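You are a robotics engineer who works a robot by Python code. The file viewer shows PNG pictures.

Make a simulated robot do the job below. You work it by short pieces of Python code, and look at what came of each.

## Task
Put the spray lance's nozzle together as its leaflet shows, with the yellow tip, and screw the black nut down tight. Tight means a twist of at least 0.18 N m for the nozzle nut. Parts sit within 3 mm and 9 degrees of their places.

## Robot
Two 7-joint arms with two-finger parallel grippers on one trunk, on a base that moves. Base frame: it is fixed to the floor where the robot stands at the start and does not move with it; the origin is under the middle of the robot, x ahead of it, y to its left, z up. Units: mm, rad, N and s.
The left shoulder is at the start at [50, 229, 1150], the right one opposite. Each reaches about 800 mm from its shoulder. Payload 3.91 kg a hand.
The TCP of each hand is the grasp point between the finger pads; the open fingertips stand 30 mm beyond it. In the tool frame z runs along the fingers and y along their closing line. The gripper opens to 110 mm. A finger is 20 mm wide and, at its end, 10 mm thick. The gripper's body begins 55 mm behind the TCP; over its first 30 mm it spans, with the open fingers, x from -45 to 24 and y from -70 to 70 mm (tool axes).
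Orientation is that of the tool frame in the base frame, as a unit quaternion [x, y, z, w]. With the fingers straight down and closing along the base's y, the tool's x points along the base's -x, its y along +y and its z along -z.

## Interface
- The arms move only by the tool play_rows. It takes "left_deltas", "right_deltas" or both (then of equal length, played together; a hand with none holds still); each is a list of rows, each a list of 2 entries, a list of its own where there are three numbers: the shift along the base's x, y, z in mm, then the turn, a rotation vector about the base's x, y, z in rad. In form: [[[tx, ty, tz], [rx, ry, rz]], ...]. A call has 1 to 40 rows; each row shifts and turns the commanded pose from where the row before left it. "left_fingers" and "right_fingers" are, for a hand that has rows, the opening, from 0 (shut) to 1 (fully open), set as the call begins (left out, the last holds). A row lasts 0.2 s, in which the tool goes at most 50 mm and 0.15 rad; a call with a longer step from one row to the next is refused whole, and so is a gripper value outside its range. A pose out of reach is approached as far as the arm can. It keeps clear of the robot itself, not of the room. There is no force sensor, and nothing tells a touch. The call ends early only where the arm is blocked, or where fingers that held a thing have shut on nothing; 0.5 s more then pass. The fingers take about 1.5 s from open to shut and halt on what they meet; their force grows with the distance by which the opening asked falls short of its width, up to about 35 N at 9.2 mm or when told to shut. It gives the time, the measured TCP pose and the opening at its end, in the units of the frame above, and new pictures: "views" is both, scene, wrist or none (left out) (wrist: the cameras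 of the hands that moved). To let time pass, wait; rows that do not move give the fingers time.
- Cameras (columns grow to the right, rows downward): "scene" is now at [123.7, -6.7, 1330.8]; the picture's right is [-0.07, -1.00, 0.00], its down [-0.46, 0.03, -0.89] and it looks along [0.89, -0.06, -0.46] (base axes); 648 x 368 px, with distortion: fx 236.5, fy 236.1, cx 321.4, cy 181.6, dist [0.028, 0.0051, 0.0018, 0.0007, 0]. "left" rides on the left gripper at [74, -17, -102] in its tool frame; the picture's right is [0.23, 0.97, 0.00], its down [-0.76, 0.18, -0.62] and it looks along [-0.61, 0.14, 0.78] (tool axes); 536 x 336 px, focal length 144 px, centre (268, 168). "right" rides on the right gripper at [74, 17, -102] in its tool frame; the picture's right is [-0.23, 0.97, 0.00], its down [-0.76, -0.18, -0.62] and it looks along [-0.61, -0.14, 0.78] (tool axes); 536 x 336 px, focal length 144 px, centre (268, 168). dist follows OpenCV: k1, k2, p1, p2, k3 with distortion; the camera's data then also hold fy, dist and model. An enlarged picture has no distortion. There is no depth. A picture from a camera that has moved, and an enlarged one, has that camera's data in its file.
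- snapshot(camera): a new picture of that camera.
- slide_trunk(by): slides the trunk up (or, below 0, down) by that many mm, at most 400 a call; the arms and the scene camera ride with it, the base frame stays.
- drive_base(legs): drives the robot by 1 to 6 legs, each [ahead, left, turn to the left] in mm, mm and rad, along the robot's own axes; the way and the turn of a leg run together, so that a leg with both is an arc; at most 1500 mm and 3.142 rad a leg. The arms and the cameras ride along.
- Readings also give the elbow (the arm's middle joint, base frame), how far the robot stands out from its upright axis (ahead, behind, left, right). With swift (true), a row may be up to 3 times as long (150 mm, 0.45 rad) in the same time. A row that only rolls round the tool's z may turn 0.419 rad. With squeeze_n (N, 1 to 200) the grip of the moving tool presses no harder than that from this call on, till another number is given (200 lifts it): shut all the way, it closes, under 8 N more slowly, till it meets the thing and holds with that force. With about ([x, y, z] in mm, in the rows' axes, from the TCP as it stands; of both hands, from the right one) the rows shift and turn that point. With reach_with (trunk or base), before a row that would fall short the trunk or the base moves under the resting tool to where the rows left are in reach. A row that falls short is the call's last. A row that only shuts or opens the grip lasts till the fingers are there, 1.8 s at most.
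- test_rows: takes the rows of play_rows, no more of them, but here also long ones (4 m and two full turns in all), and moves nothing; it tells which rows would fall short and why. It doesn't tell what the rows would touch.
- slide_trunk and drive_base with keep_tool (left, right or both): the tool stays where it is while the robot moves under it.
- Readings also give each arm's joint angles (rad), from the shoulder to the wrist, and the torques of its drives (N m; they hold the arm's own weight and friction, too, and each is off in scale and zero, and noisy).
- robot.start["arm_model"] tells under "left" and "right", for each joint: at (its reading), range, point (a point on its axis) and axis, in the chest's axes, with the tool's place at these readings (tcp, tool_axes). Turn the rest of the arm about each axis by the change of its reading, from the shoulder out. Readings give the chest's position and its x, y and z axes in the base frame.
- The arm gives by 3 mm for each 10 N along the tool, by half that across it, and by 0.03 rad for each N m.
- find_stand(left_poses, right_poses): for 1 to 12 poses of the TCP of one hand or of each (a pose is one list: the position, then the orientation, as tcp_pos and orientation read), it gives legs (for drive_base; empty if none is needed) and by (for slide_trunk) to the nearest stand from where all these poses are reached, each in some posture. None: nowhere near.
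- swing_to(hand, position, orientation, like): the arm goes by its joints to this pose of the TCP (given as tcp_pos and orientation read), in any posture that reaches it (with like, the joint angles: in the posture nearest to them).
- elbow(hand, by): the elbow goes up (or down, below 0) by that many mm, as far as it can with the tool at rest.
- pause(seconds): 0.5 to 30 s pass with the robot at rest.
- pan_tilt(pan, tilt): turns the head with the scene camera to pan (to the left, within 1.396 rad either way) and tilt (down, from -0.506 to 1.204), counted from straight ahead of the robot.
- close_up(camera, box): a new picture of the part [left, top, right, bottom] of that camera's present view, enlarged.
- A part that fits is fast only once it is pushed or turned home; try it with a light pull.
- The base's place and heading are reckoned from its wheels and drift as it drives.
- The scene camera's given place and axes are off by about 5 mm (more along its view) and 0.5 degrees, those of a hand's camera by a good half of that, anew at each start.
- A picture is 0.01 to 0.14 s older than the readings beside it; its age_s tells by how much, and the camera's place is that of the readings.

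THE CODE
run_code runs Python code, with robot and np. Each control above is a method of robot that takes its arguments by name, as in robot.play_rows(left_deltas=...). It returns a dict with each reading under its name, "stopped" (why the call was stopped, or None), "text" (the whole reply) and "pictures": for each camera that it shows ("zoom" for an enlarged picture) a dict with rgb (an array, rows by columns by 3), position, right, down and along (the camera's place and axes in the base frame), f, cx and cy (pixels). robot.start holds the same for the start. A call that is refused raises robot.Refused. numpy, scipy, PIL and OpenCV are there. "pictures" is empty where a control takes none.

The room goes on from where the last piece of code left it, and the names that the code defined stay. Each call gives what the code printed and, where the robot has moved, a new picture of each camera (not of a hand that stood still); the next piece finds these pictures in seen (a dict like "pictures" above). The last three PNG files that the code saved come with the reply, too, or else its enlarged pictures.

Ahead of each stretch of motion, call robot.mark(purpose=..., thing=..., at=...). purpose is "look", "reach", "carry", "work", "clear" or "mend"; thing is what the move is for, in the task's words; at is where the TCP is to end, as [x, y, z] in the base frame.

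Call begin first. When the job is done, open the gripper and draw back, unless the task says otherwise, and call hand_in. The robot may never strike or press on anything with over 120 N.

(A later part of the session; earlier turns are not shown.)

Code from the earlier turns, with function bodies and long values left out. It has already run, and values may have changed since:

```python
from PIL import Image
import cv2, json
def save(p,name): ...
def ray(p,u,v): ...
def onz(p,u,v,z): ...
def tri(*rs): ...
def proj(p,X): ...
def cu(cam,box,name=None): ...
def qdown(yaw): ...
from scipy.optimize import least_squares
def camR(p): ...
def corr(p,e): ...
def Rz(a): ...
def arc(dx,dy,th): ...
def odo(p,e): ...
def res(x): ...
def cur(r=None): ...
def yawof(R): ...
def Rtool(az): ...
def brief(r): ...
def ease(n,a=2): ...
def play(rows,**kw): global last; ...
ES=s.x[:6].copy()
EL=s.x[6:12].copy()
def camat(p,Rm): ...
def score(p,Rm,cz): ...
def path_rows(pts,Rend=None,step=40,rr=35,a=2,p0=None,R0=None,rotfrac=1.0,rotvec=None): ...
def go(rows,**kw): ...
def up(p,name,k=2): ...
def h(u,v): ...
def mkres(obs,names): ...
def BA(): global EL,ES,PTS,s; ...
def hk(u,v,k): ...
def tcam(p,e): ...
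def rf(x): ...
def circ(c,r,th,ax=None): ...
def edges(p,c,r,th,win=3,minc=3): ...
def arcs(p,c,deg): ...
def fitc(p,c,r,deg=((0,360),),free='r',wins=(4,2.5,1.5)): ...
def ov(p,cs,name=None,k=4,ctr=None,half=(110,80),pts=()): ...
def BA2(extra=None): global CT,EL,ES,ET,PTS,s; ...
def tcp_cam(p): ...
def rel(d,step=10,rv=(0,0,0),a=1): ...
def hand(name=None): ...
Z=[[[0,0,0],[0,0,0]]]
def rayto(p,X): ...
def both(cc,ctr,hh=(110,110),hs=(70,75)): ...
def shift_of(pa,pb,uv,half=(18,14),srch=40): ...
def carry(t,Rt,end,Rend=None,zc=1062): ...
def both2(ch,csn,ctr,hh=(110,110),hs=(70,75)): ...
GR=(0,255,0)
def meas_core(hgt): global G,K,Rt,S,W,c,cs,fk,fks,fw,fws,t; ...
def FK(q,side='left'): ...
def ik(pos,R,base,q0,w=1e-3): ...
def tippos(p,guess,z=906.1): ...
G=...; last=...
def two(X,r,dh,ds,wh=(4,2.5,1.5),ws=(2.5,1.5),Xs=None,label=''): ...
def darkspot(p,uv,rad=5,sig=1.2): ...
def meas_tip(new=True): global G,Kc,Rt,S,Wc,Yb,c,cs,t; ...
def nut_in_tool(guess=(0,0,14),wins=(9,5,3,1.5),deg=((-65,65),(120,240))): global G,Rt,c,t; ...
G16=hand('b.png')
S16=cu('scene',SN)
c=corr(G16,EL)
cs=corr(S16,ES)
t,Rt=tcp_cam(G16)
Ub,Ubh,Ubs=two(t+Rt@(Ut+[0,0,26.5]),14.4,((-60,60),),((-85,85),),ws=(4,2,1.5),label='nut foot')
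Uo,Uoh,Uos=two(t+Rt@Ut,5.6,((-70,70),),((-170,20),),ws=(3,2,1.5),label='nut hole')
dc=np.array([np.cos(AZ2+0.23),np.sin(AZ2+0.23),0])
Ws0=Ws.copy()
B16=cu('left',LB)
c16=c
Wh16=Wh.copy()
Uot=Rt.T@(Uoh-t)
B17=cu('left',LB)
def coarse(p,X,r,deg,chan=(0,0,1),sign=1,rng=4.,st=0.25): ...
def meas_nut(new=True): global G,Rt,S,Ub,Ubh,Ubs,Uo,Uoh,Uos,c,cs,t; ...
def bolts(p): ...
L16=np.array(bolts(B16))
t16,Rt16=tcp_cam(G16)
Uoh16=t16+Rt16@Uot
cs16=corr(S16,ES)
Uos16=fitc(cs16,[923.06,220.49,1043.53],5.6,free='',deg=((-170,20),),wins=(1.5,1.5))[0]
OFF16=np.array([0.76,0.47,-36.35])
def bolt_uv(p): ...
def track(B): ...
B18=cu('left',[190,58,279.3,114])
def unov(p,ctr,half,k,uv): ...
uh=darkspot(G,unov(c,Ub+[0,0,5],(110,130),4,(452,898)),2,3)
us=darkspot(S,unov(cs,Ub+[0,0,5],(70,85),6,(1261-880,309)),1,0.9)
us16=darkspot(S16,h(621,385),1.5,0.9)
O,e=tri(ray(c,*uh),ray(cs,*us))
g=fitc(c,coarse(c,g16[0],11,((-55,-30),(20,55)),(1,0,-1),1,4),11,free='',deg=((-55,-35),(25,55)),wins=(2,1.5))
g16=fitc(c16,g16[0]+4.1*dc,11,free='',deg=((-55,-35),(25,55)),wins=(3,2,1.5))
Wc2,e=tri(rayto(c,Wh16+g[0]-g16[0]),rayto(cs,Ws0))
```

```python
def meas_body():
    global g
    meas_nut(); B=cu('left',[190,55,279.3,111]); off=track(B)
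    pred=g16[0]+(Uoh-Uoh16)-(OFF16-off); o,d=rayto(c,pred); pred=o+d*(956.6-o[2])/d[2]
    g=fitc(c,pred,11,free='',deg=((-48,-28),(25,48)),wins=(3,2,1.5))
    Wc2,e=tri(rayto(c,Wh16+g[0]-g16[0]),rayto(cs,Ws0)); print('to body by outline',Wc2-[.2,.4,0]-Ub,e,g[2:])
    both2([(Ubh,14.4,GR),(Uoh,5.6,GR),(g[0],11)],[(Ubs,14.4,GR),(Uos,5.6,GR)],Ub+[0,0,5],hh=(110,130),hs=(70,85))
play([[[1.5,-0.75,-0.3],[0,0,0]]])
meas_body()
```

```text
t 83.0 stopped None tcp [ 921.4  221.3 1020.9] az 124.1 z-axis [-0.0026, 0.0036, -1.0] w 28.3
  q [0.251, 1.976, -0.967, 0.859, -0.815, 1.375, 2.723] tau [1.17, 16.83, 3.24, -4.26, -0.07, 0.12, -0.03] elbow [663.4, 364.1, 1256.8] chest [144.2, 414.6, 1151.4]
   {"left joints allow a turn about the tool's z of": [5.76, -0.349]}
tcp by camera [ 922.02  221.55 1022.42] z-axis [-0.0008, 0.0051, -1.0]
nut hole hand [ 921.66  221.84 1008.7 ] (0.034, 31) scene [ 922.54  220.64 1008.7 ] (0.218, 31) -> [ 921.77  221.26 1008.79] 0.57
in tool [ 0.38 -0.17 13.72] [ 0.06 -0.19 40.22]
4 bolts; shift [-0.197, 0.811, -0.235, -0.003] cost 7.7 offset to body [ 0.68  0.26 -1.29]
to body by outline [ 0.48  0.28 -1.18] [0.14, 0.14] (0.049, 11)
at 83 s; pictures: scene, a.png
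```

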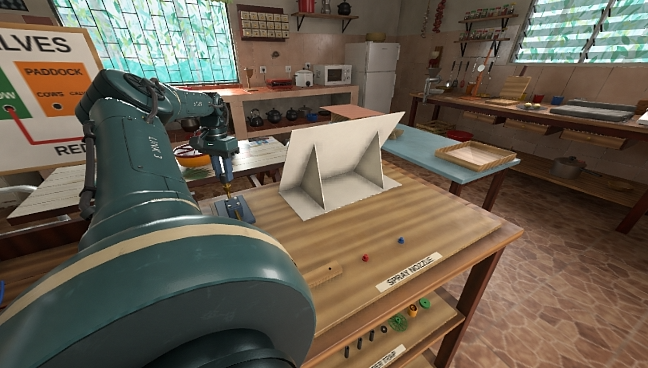

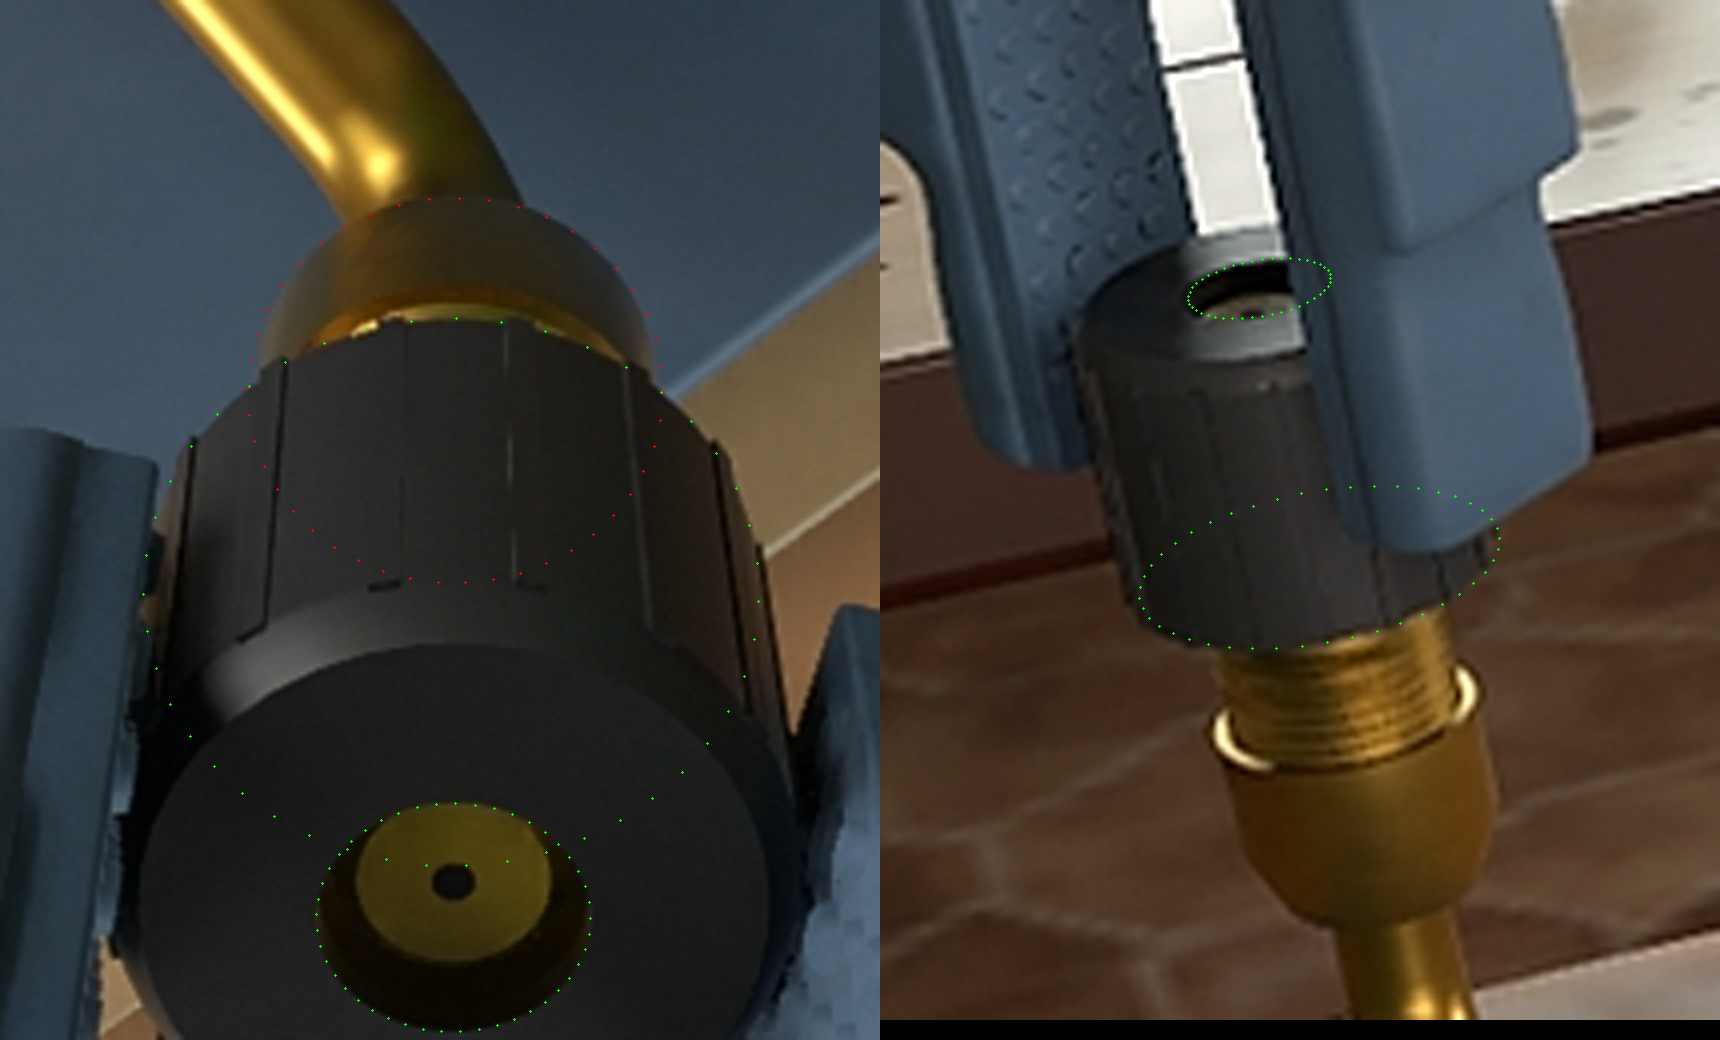

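```python
robot.mark(purpose='work',thing='black nut',at=[922,221,1014])
play([[[0.5,0.3,-0.7],[0,0,0]]]+[[[0,0,-1.3],[0,0,0]]]*3)
meas_body()
r=robot.snapshot(camera='scene'); print(r.keys())
```

```text
t 83.9 stopped None tcp [ 923.5  222.  1020.3] az 124.3 z-axis [0.0, 0.0, -1.0] w 28.3
  q [0.257, 1.97, -0.972, 0.853, -0.812, 1.37, 2.724] tau [1.68, 15.39, 2.19, -4.29, -0.3, -0.65, 0.05] elbow [664.8, 365.3, 1256.6] chest [143.6, 414.6, 1151.4]
   {"left joints allow a turn about the tool's z of": [5.76, -0.349]}
tcp by camera [ 923.19  220.93 1020.11] z-axis [-0.0015, 0.0003, -1.0]
nut hole hand [ 922.73  221.25 1006.39] (0.063, 29) scene [ 927.43  212.8  1006.39] (0.323, 19) -> [ 923.84  216.89 1006.26] 3.91
in tool [ 0.51 -0.18 13.72] [ 0.26 -0.17 40.21]
3 bolts; shift [-0.981, -3.317, 0.867, -0.053] cost 1071.3 offset to body [ 0.4   4.98 -0.08]
to body by outline [-0.28  6.34  0.03] [2.14, 2.14] (0.0, 3)
dict_keys(['stopped', 'text', 'taken', 'pictures'])
at 84 s; pictures: scene, a.png
```

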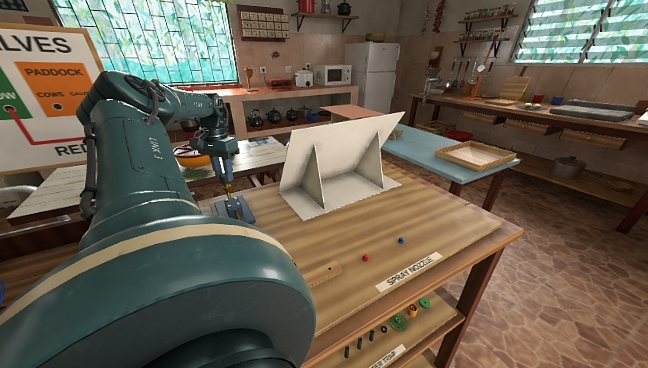

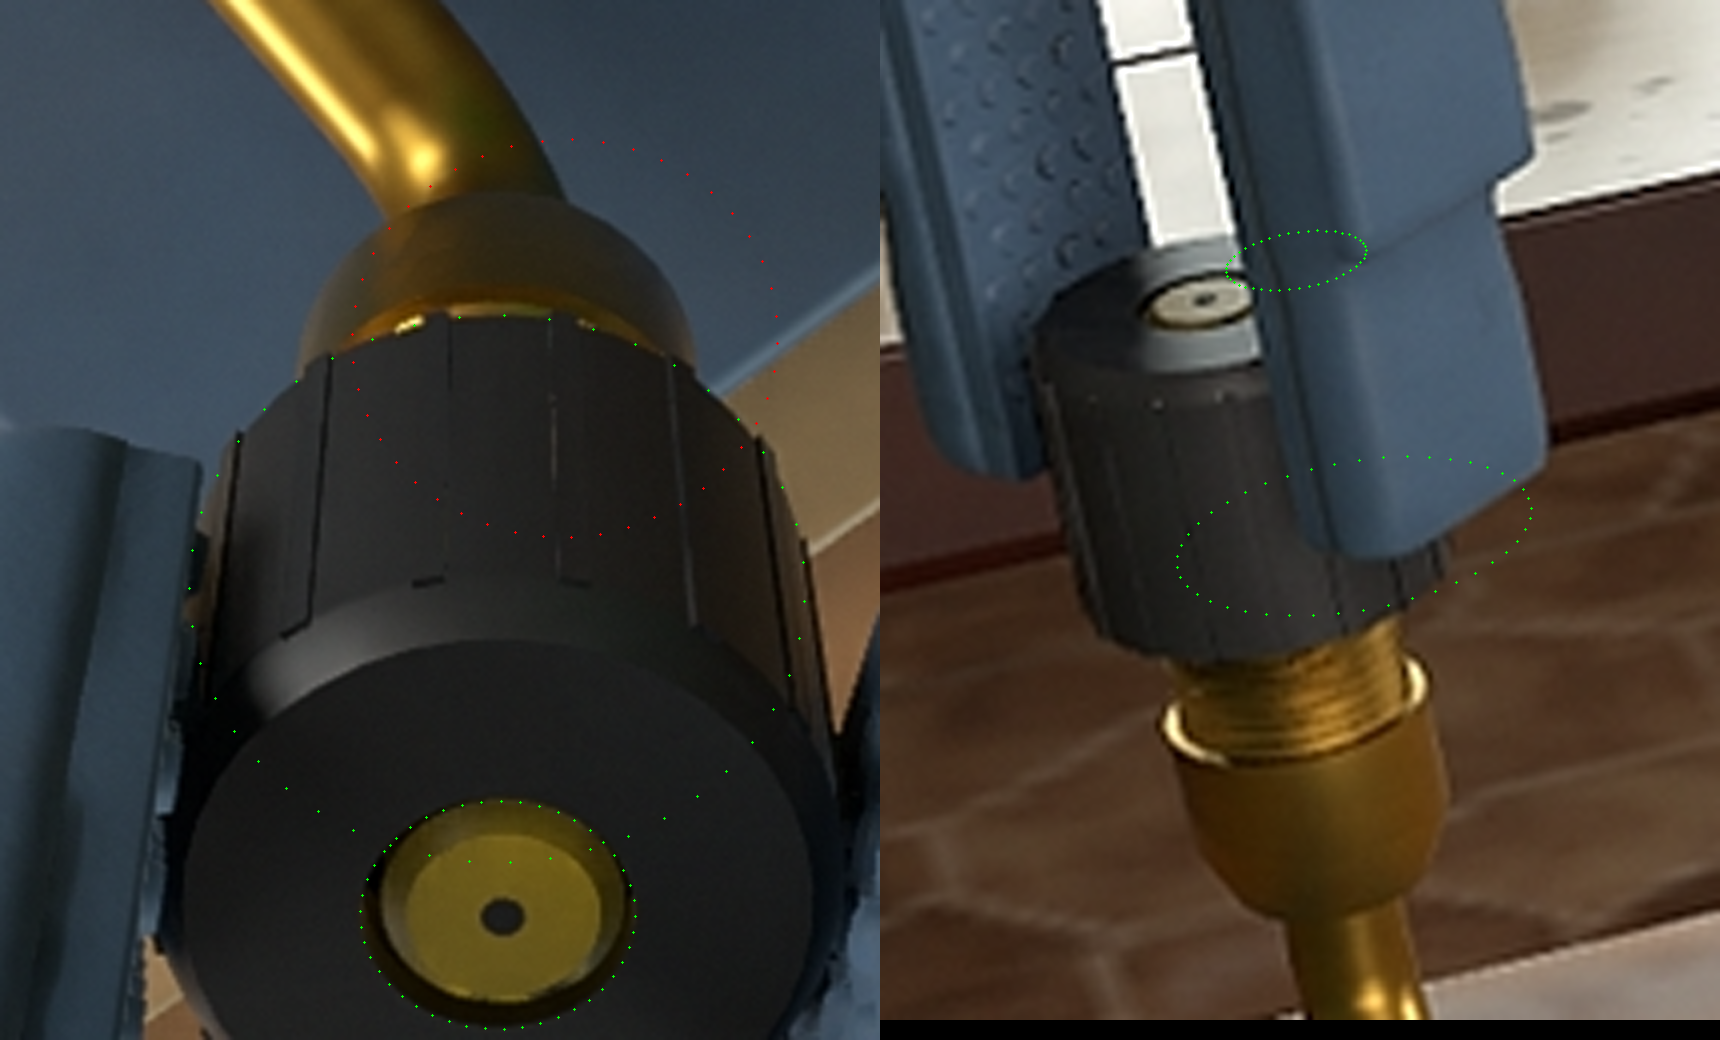

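```python
def orifice_rel(G,guess_h,show=None):
    """hand camera only: how far the tip's top stands above the nut's top, taking both as coaxial"""
    c=corr(G,EL); t,Rt=tcp_cam(G)
    a=fitc(c,t+Rt@Uot,12.87,free='',deg=((-80,80),),wins=(6,3,1.5)); uv=darkspot(G,proj(c,a[0]+[0,0,guess_h]),8,3)
    O,e=tri(ray(c,*uv),(a[0],np.array([0,0,1.]))); print('nut top in tool',Rt.T@(a[0]-t),'tip above nut',round(O[2]-a[0][2],2),'side gap',2*e[0]); return a[0],uv
orifice_rel(G,0); GA0=G; SA0=S
def roll(ang,dz=0,st=0.33):
    n=1
    while ease(n,1).max()*abs(ang)>st: n+=1
    return [[[0,0,float(dz*w)],[0,0,float(ang*w)]] for w in ease(n,1)]
try:
    play(roll(-np.radians(128),-0.4))
except robot.Refused as ex:
    print('refused',ex); play(roll(-np.radians(128),0))
HB=[223,112,312.3,168]; SN=[172,150,280,211]
G=hand('b.png'); S=cu('scene',SN); c=corr(G,EL); cs=corr(S,ES); orifice_rel(G,0.5); ov(cs,[([923.4,221.2,1006.7],4)],'a.png',k=6,half=(70,75),ctr=proj(cs,[923.4,221.2,990]))
```

```text
nut top in tool [ 0.54 -0.19 13.72] tip above nut -0.01 side gap 0.22
t 85.9 stopped None tcp [ 923.3  222.4 1019.1] az -3.3 z-axis [-0.0041, -0.0019, -1.0] w 28.3
  q [0.522, 1.901, -0.958, 0.848, -1.082, 1.47, 0.564] tau [1.43, 13.94, 2.89, -3.34, -0.34, -0.45, 0.0] elbow [669.7, 381.7, 1233.1] chest [143.5, 414.2, 1151.0]
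   {"left joints allow a turn about the tool's z of": [3.491, -2.618]}
tcp by camera [ 924.75  221.58 1019.87] z-axis [-0.0039, 0.0021, -1.0]
nut top in tool [ 0.48 -0.2  13.72] tip above nut 0.32 side gap 0.16
at 86 s; pictures: scene, left, b.png, a.png
```

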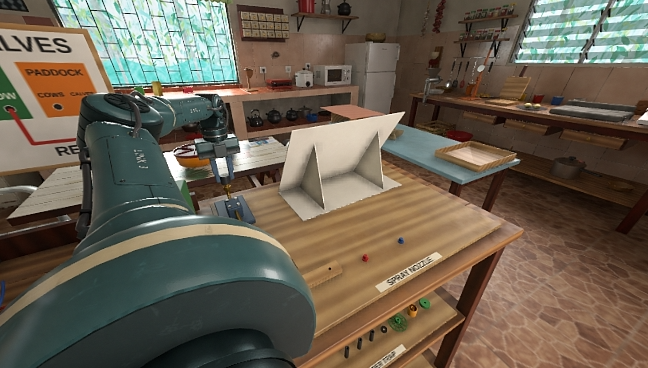

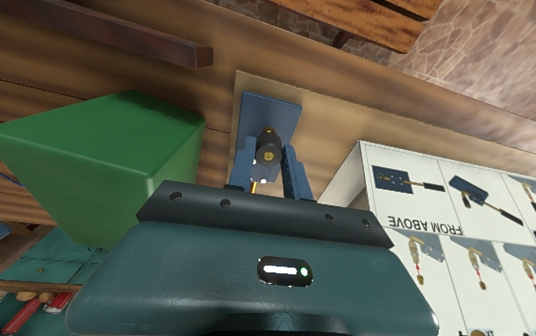

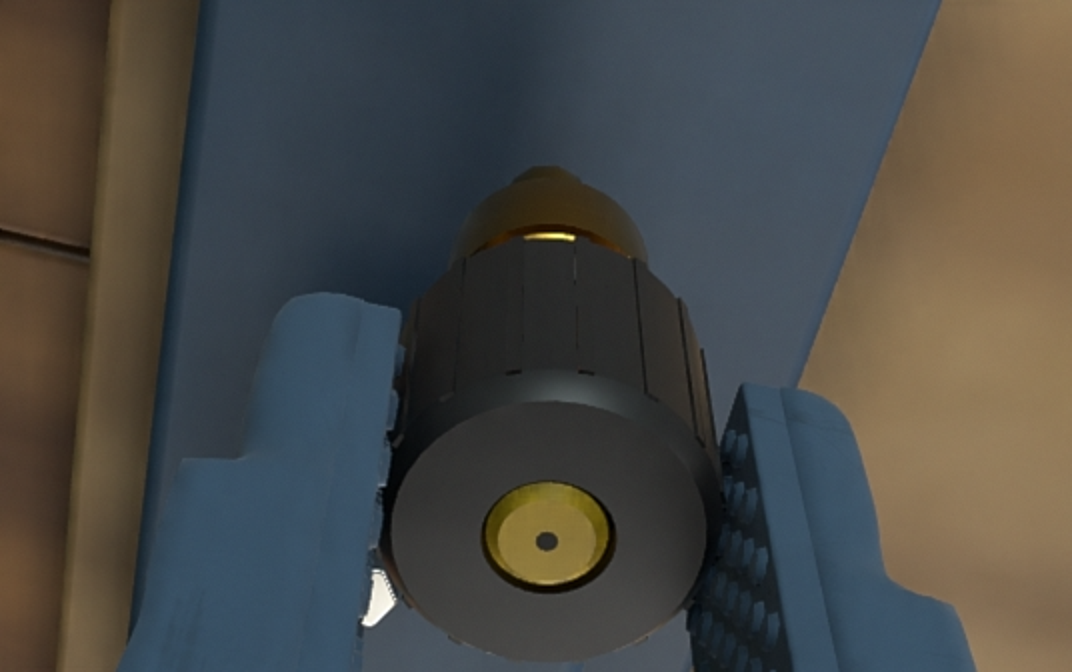

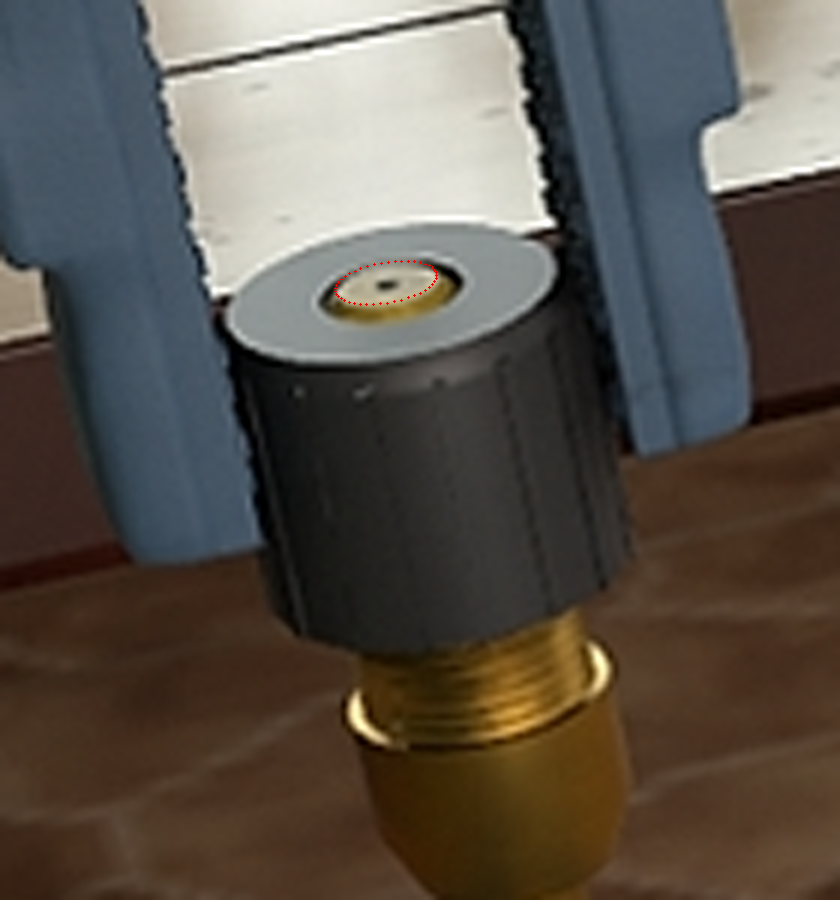

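```python
AX=np.array([923.4,221.2])
def nut_height(S,guess,deg=((-50,50),(130,230)),name='a.png'):
    cs=corr(S,ES); X=np.array([*AX,guess]); a=fitc(cs,X,12.87,free='',deg=deg,wins=(2.5,1.5)); P,_=tri(rayto(cs,a[0]),(X,np.array([0,0,1.])))
    u=darkspot(S,proj(cs,[*AX,1006.6]),2,0.9); O,e=tri(ray(cs,*u),(X,np.array([0,0,1.])))
    print('scene: nut top',round(P[2],2),a[2:],'tip top',round(O[2],2),'tip above nut',round(O[2]-P[2],2))
    if name: ov(cs,[(a[0],12.87),(O,4,GR)],name,k=6,half=(70,75),ctr=proj(cs,[*AX,990]))
    return P[2]
nut_height(S,1006)
play(roll(-3.36,-0.5))
G=hand('b.png'); S=cu('scene',SN); orifice_rel(G,1.2); nut_height(S,1005.2)
```

```text
scene: nut top 1005.78 (0.008, 50) tip top 1006.45 tip above nut 0.67
t 88.6 stopped None tcp [ 922.2  222.2 1017.7] az 163.3 z-axis [0.0037, -0.0026, -1.0] w 28.3
  q [0.754, 1.862, -1.002, 0.864, -1.264, 1.536, -2.773] tau [0.15, 12.27, 2.98, -2.01, -0.49, 0.23, -0.06] elbow [674.1, 394.5, 1209.4] chest [143.8, 413.6, 1149.5]
   {"left joints allow a turn about the tool's z of": [0.175, -5.934]}
tcp by camera [ 923.52  221.22 1019.55] z-axis [0.0028, -0.0036, -0.9999]
nut top in tool [ 0.38 -0.18 13.72] tip above nut 1.66 side gap 0.16
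scene: nut top 1004.96 (0.039, 50) tip top 1006.5 tip above nut 1.53
at 89 s; pictures: scene, left, b.png, a.png
```

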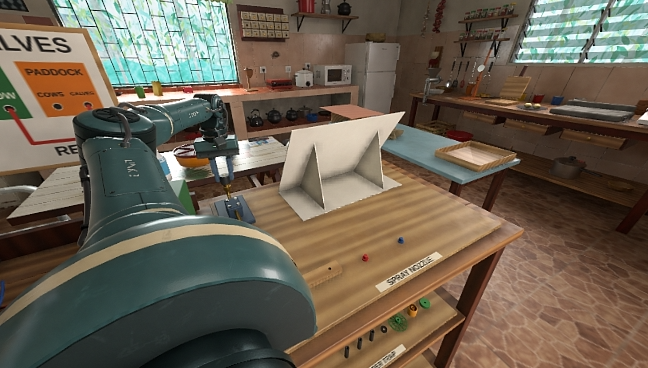

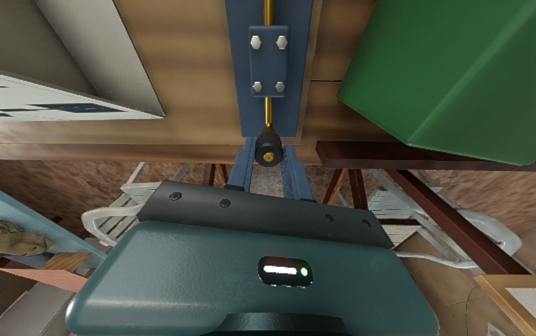

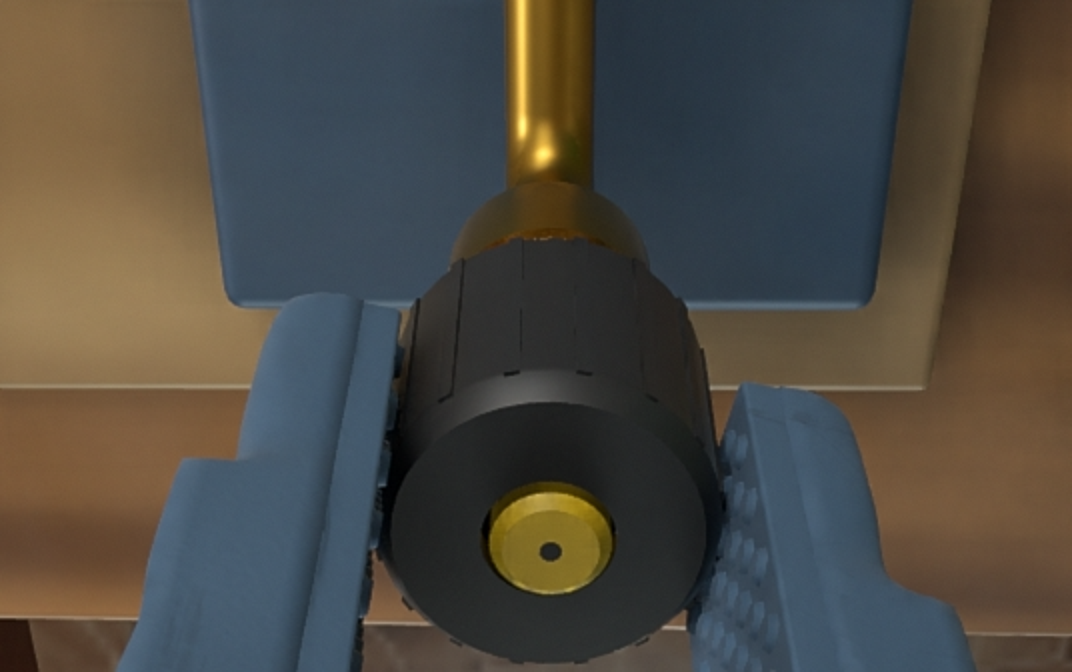

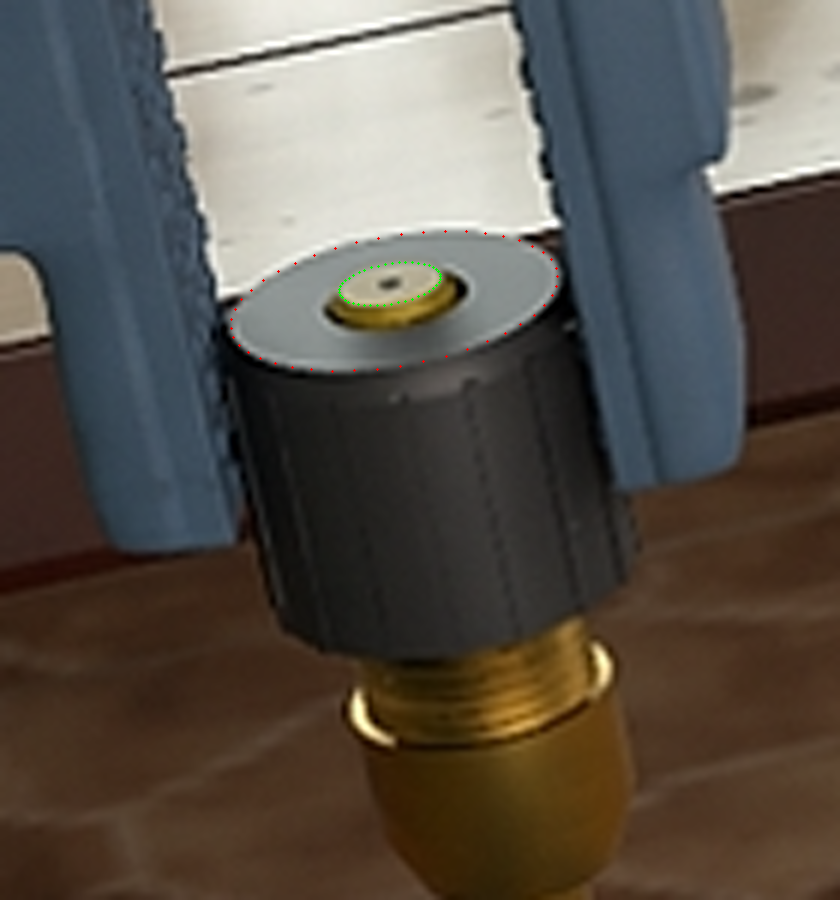

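```python
def rewind():
    play(Z,left_fingers=40/110)
    q7=last['left_joint angles'][6]; play(roll(2.76-q7,0,0.41))
def centring():
    global G,S,c,cs,t,Rt
    G=hand(); S=cu('scene',SN); c=corr(G,EL); cs=corr(S,ES); t,Rt=tcp_cam(G)
    g=coarse(c,t+Rt@[0,0,12.5],5.6,((0,360),),(1,0,-1),1,5,0.5)
    a=fitc(c,g,12.87,free='',deg=((-80,80),(100,260)),wins=(9,5,3)); a=fitc(c,a[0],12.87,free='z',deg=((-130,130),),wins=(2.5,1.5))
    e=Rt.T@(a[0]-t); off=a[0]-(t+Rt@[0,0,e[2]]); print('nut top in tool',e,a[2:],'world offset',off)
    ov(c,[(a[0],12.87)],'b.png',half=(130,100)); return e,off
rewind(); e,off=centring(); nut_height(S,1005,deg=((-80,-10),(190,260)))
```

```text
t 89.3 stopped None tcp [ 922.4  222.5 1016.3] az 163.7 z-axis [0.004, -0.0006, -1.0] w 40.4
  q [0.759, 1.864, -1.014, 0.869, -1.258, 1.531, -2.765] tau [0.98, 13.54, 4.4, -1.54, 0.01, -0.05, 0.06] elbow [675.1, 394.2, 1210.2] chest [144.1, 413.7, 1149.5]
   {"left joints allow a turn about the tool's z of": [0.175, -5.934]}
t 92.6 stopped None tcp [ 923.8  220.9 1016.8] az 120.3 z-axis [0.001, 0.0017, -1.0] w 40.4
  q [0.271, 1.965, -0.97, 0.857, -0.831, 1.37, 2.662] tau [1.46, 17.09, 2.95, -3.66, 0.04, 0.0, -0.02] elbow [665.0, 364.6, 1255.2] chest [144.1, 414.3, 1150.8]
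   {"left joints allow a turn about the tool's z of": [5.76, -0.349]}
tcp by camera [ 923.78  220.93 1018.32] z-axis [0.0014, 0.0011, -1.0]
nut top in tool [ 1.03 -0.73 12.83] (0.035, 58) world offset [-1.15  0.52 -0.  ]
scene: nut top 1004.95 (0.119, 29) tip top 1006.46 tip above nut 1.5
at 93 s; pictures: scene, left, b.png, a.png
```

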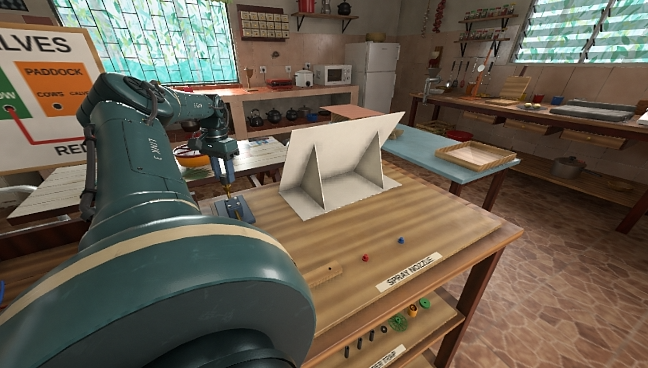

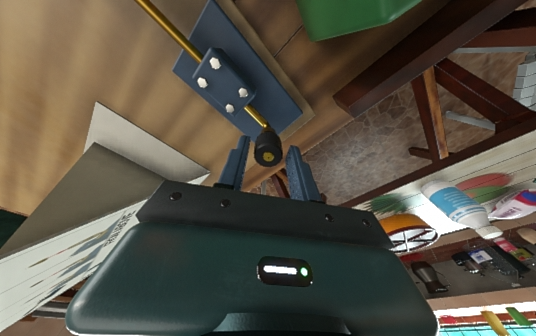

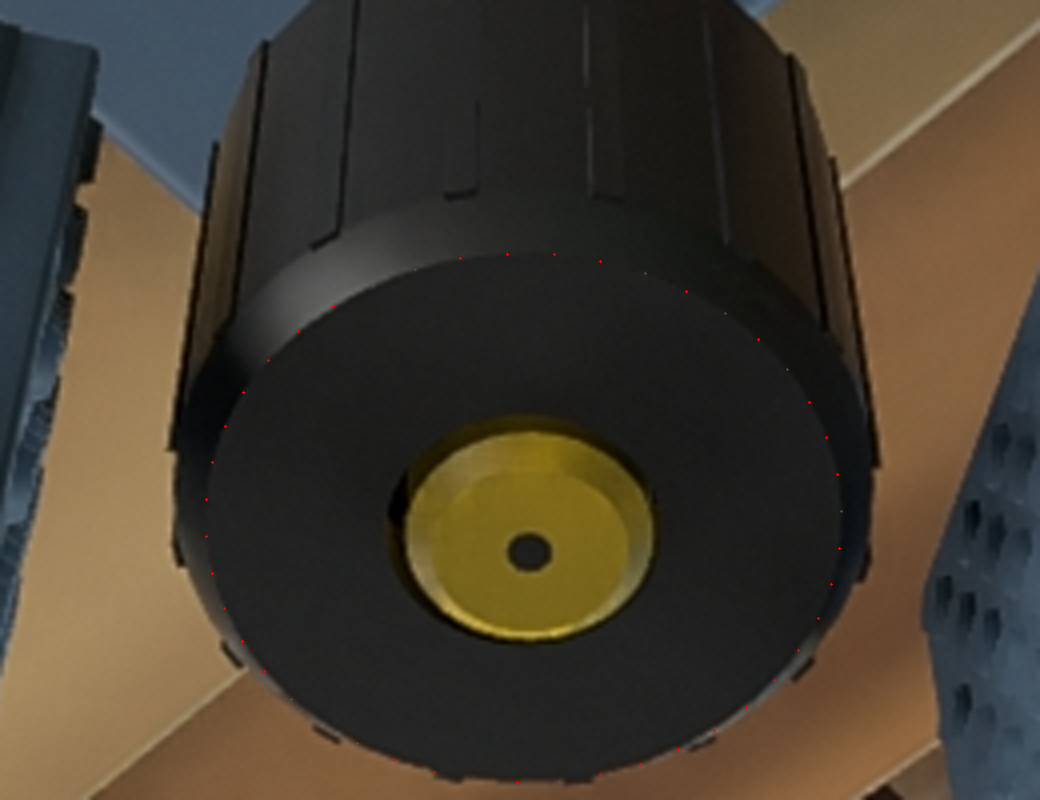

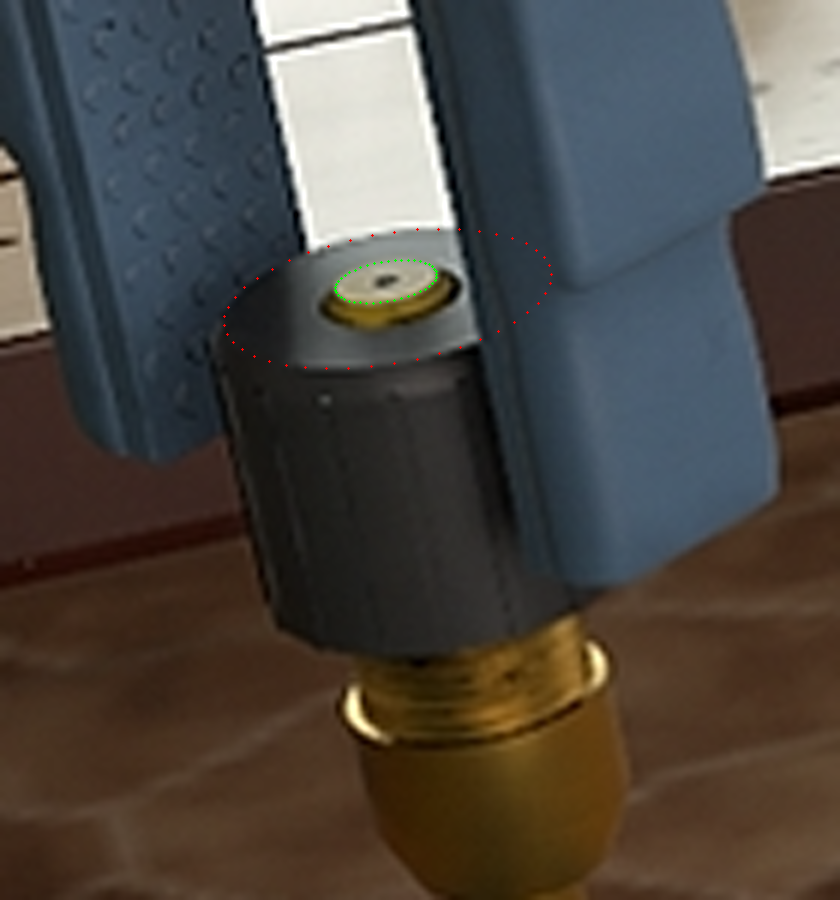

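```python
play([[[-0.8,0.4,0],[0,0,0.05]]]); play(Z,left_fingers=0,squeeze_n=14)
Gs=hand()
play(roll(-5.55,-1.32))
G=hand(); S=cu('scene',SN); nut_height(S,1003.6)
def pair(A,B,name='b.png'):
    Image.fromarray(np.concatenate([cv2.resize((255*(X['rgb'][100:336,170:380]/255.)**0.6).astype(np.uint8),None,fx=4,fy=4,interpolation=cv2.INTER_CUBIC) for X in (A,B)],1)).save(name)
pair(Gs,G)
```

```text
t 93.2 stopped None tcp [ 922.6  223.  1017.4] az 123.2 z-axis [0.001, 0.0018, -1.0] w 40.4
  q [0.269, 1.97, -0.979, 0.867, -0.822, 1.363, 2.712] tau [1.4, 16.99, 3.09, -4.14, 0.09, -0.04, 0.02] elbow [662.6, 363.4, 1254.5] chest [143.9, 414.3, 1150.7]
   {"left joints allow a turn about the tool's z of": [5.76, -0.349]}
t 94.3 stopped None tcp [ 924.4  221.6 1016.4] az 123.3 z-axis [0.0, 0.0, -1.0] w 28.3
  q [0.264, 1.967, -0.974, 0.859, -0.822, 1.367, 2.71] tau [2.26, 16.78, 3.2, -4.6, -0.02, -0.02, 0.0] elbow [662.7, 365.5, 1255.0] chest [144.0, 414.3, 1150.7]
   {"left joints allow a turn about the tool's z of": [5.76, -0.349]}
tcp by camera [ 923.07  221.41 1017.89] z-axis [-0.0004, 0.0003, -1.0]
t 98.3 stopped None tcp [ 922.4  221.9 1014.5] az 164.9 z-axis [-0.0042, -0.0015, -1.0] w 27.9
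  q [0.777, 1.854, -1.012, 0.855, -1.274, 1.545, -2.747] tau [0.32, 12.89, 3.22, -2.46, -0.67, 0.29, -0.05] elbow [675.4, 393.1, 1211.3] chest [143.6, 414.0, 1150.9]
   {"left joints allow a turn about the tool's z of": [0.175, -5.934]}
tcp by camera [ 922.73  221.34 1018.2 ] z-axis [-0.003, -0.0018, -0.9999]
scene: nut top 1003.77 (0.02, 48) tip top 1006.59 tip above nut 2.82
at 98 s; pictures: scene, left, a.png, b.png
```

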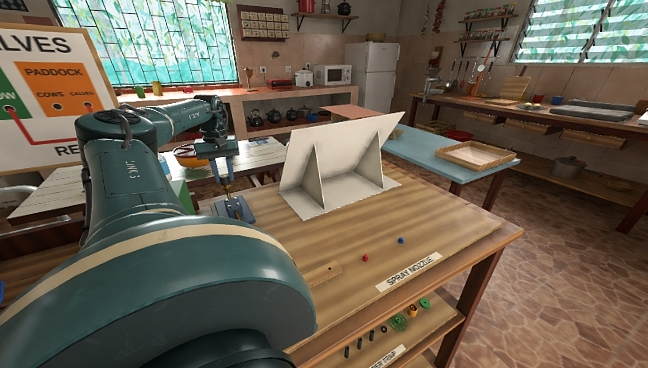

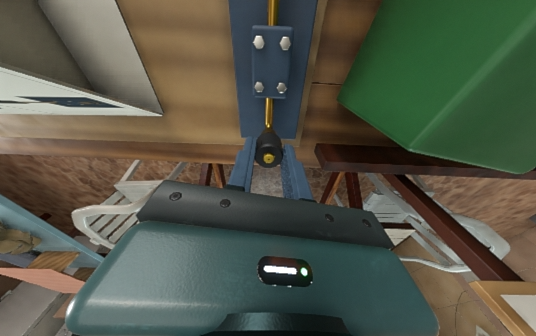

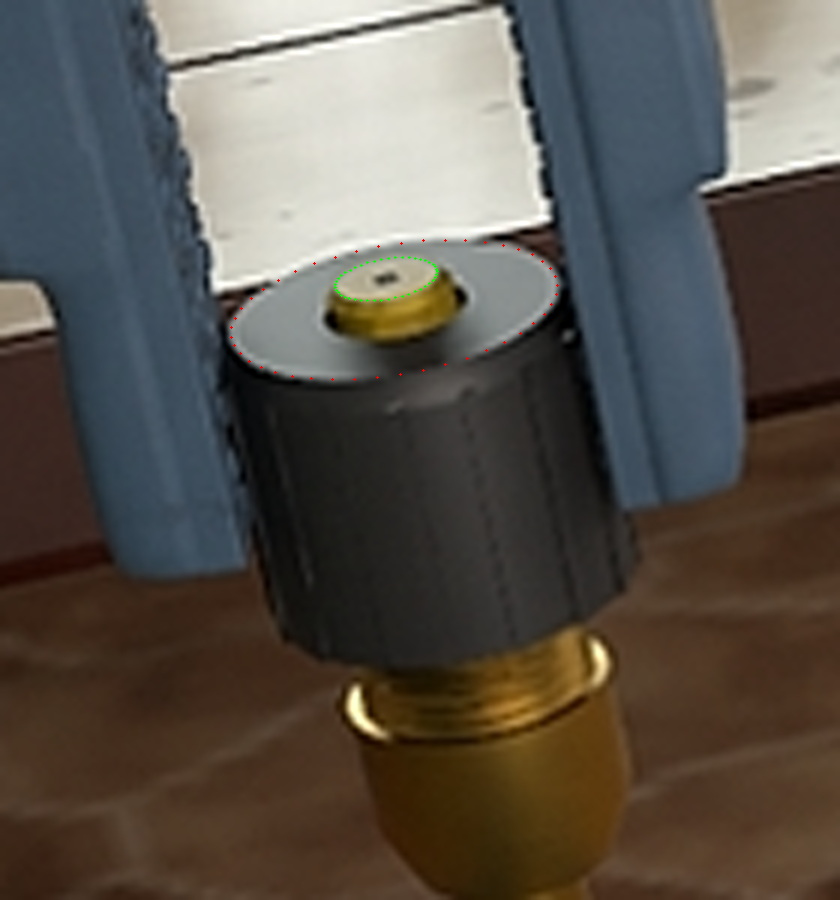

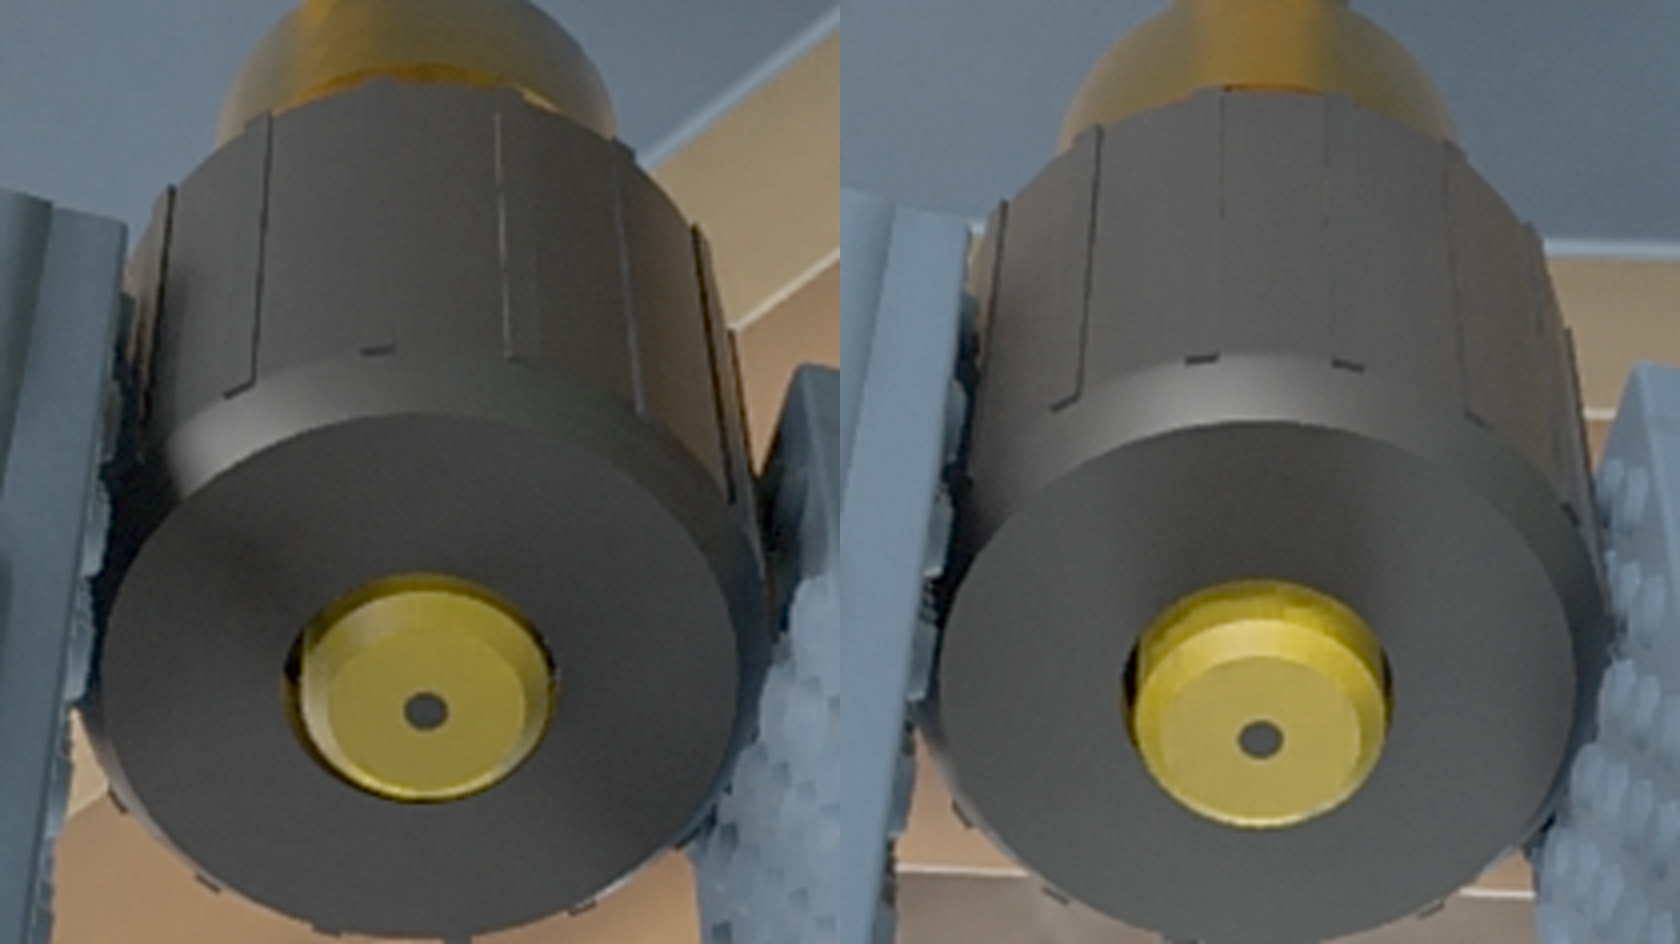

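```python
def rewind(ang=5.55):
    play(Z,left_fingers=40/110); play(roll(ang,0,0.41))
def regrip(sq=14):
    e,off=centring()
    assert np.linalg.norm(off)<3
    if np.linalg.norm(off)>0.9: play([[(0.7*off).tolist(),[0,0,0]]])
    play(Z,left_fingers=0,squeeze_n=sq)
rewind(); regrip(); Gs=hand()
play(roll(-5.55,-1.32))
G=hand(); S=cu('scene',SN); nut_height(S,1002.4); pair(Gs,G)
```

```text
t 98.9 stopped None tcp [ 922.8  223.8 1015.8] az 164.8 z-axis [-0.0042, -0.0015, -1.0] w 39.9
  q [0.777, 1.855, -1.018, 0.857, -1.271, 1.541, -2.751] tau [1.34, 13.25, 4.27, -1.44, 0.09, -0.02, 0.08] elbow [673.1, 393.3, 1210.5] chest [143.9, 414.3, 1150.9]
   {"left joints allow a turn about the tool's z of": [0.175, -5.934]}
t 102.2 stopped None tcp [ 922.5  223.3 1016.2] az 123.2 z-axis [0.0027, 0.0008, -1.0] w 39.9
  q [0.278, 1.969, -0.988, 0.869, -0.824, 1.36, 2.71] tau [2.09, 17.28, 3.0, -3.82, 0.02, 0.0, -0.06] elbow [665.0, 367.1, 1256.6] chest [144.0, 414.2, 1151.0]
   {"left joints allow a turn about the tool's z of": [5.76, -0.349]}
tcp by camera [ 924.43  223.39 1016.73] z-axis [0.0015, 0.0014, -1.0]
nut top in tool [-0.15 -0.67 12.17] (0.025, 57) world offset [-0.48 -0.49 -0.  ]
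t 103.4 stopped None tcp [ 923.1  222.  1015.9] az 123.0 z-axis [-0.001, -0.0018, -1.0] w 28.4
  q [0.276, 1.965, -0.984, 0.862, -0.824, 1.365, 2.707] tau [1.3, 17.23, 3.24, -5.49, -0.39, -0.42, -0.02] elbow [663.1, 371.2, 1254.8] chest [143.6, 414.2, 1151.0]
   {"left joints allow a turn about the tool's z of": [5.76, -0.349]}
tcp by camera [ 923.21  221.85 1016.78] z-axis [-0.0012, 0.0013, -1.0]
t 107.4 stopped None tcp [ 923.   221.5 1014.7] az 164.9 z-axis [-0.0062, -0.0012, -1.0] w 28.4
  q [0.766, 1.857, -1.018, 0.86, -1.262, 1.538, -2.747] tau [1.0, 13.96, 3.39, -3.37, -0.77, 0.11, -0.03] elbow [675.0, 389.4, 1209.2] chest [143.7, 413.9, 1150.9]
   {"left joints allow a turn about the tool's z of": [0.175, -5.934]}
tcp by camera [ 921.1   221.42 1016.02] z-axis [-0.0052, -0.0007, -1.0001]
scene: nut top 1002.55 (0.236, 47) tip top 1006.74 tip above nut 4.19
at 107 s; pictures: scene, a.png, b.png
```

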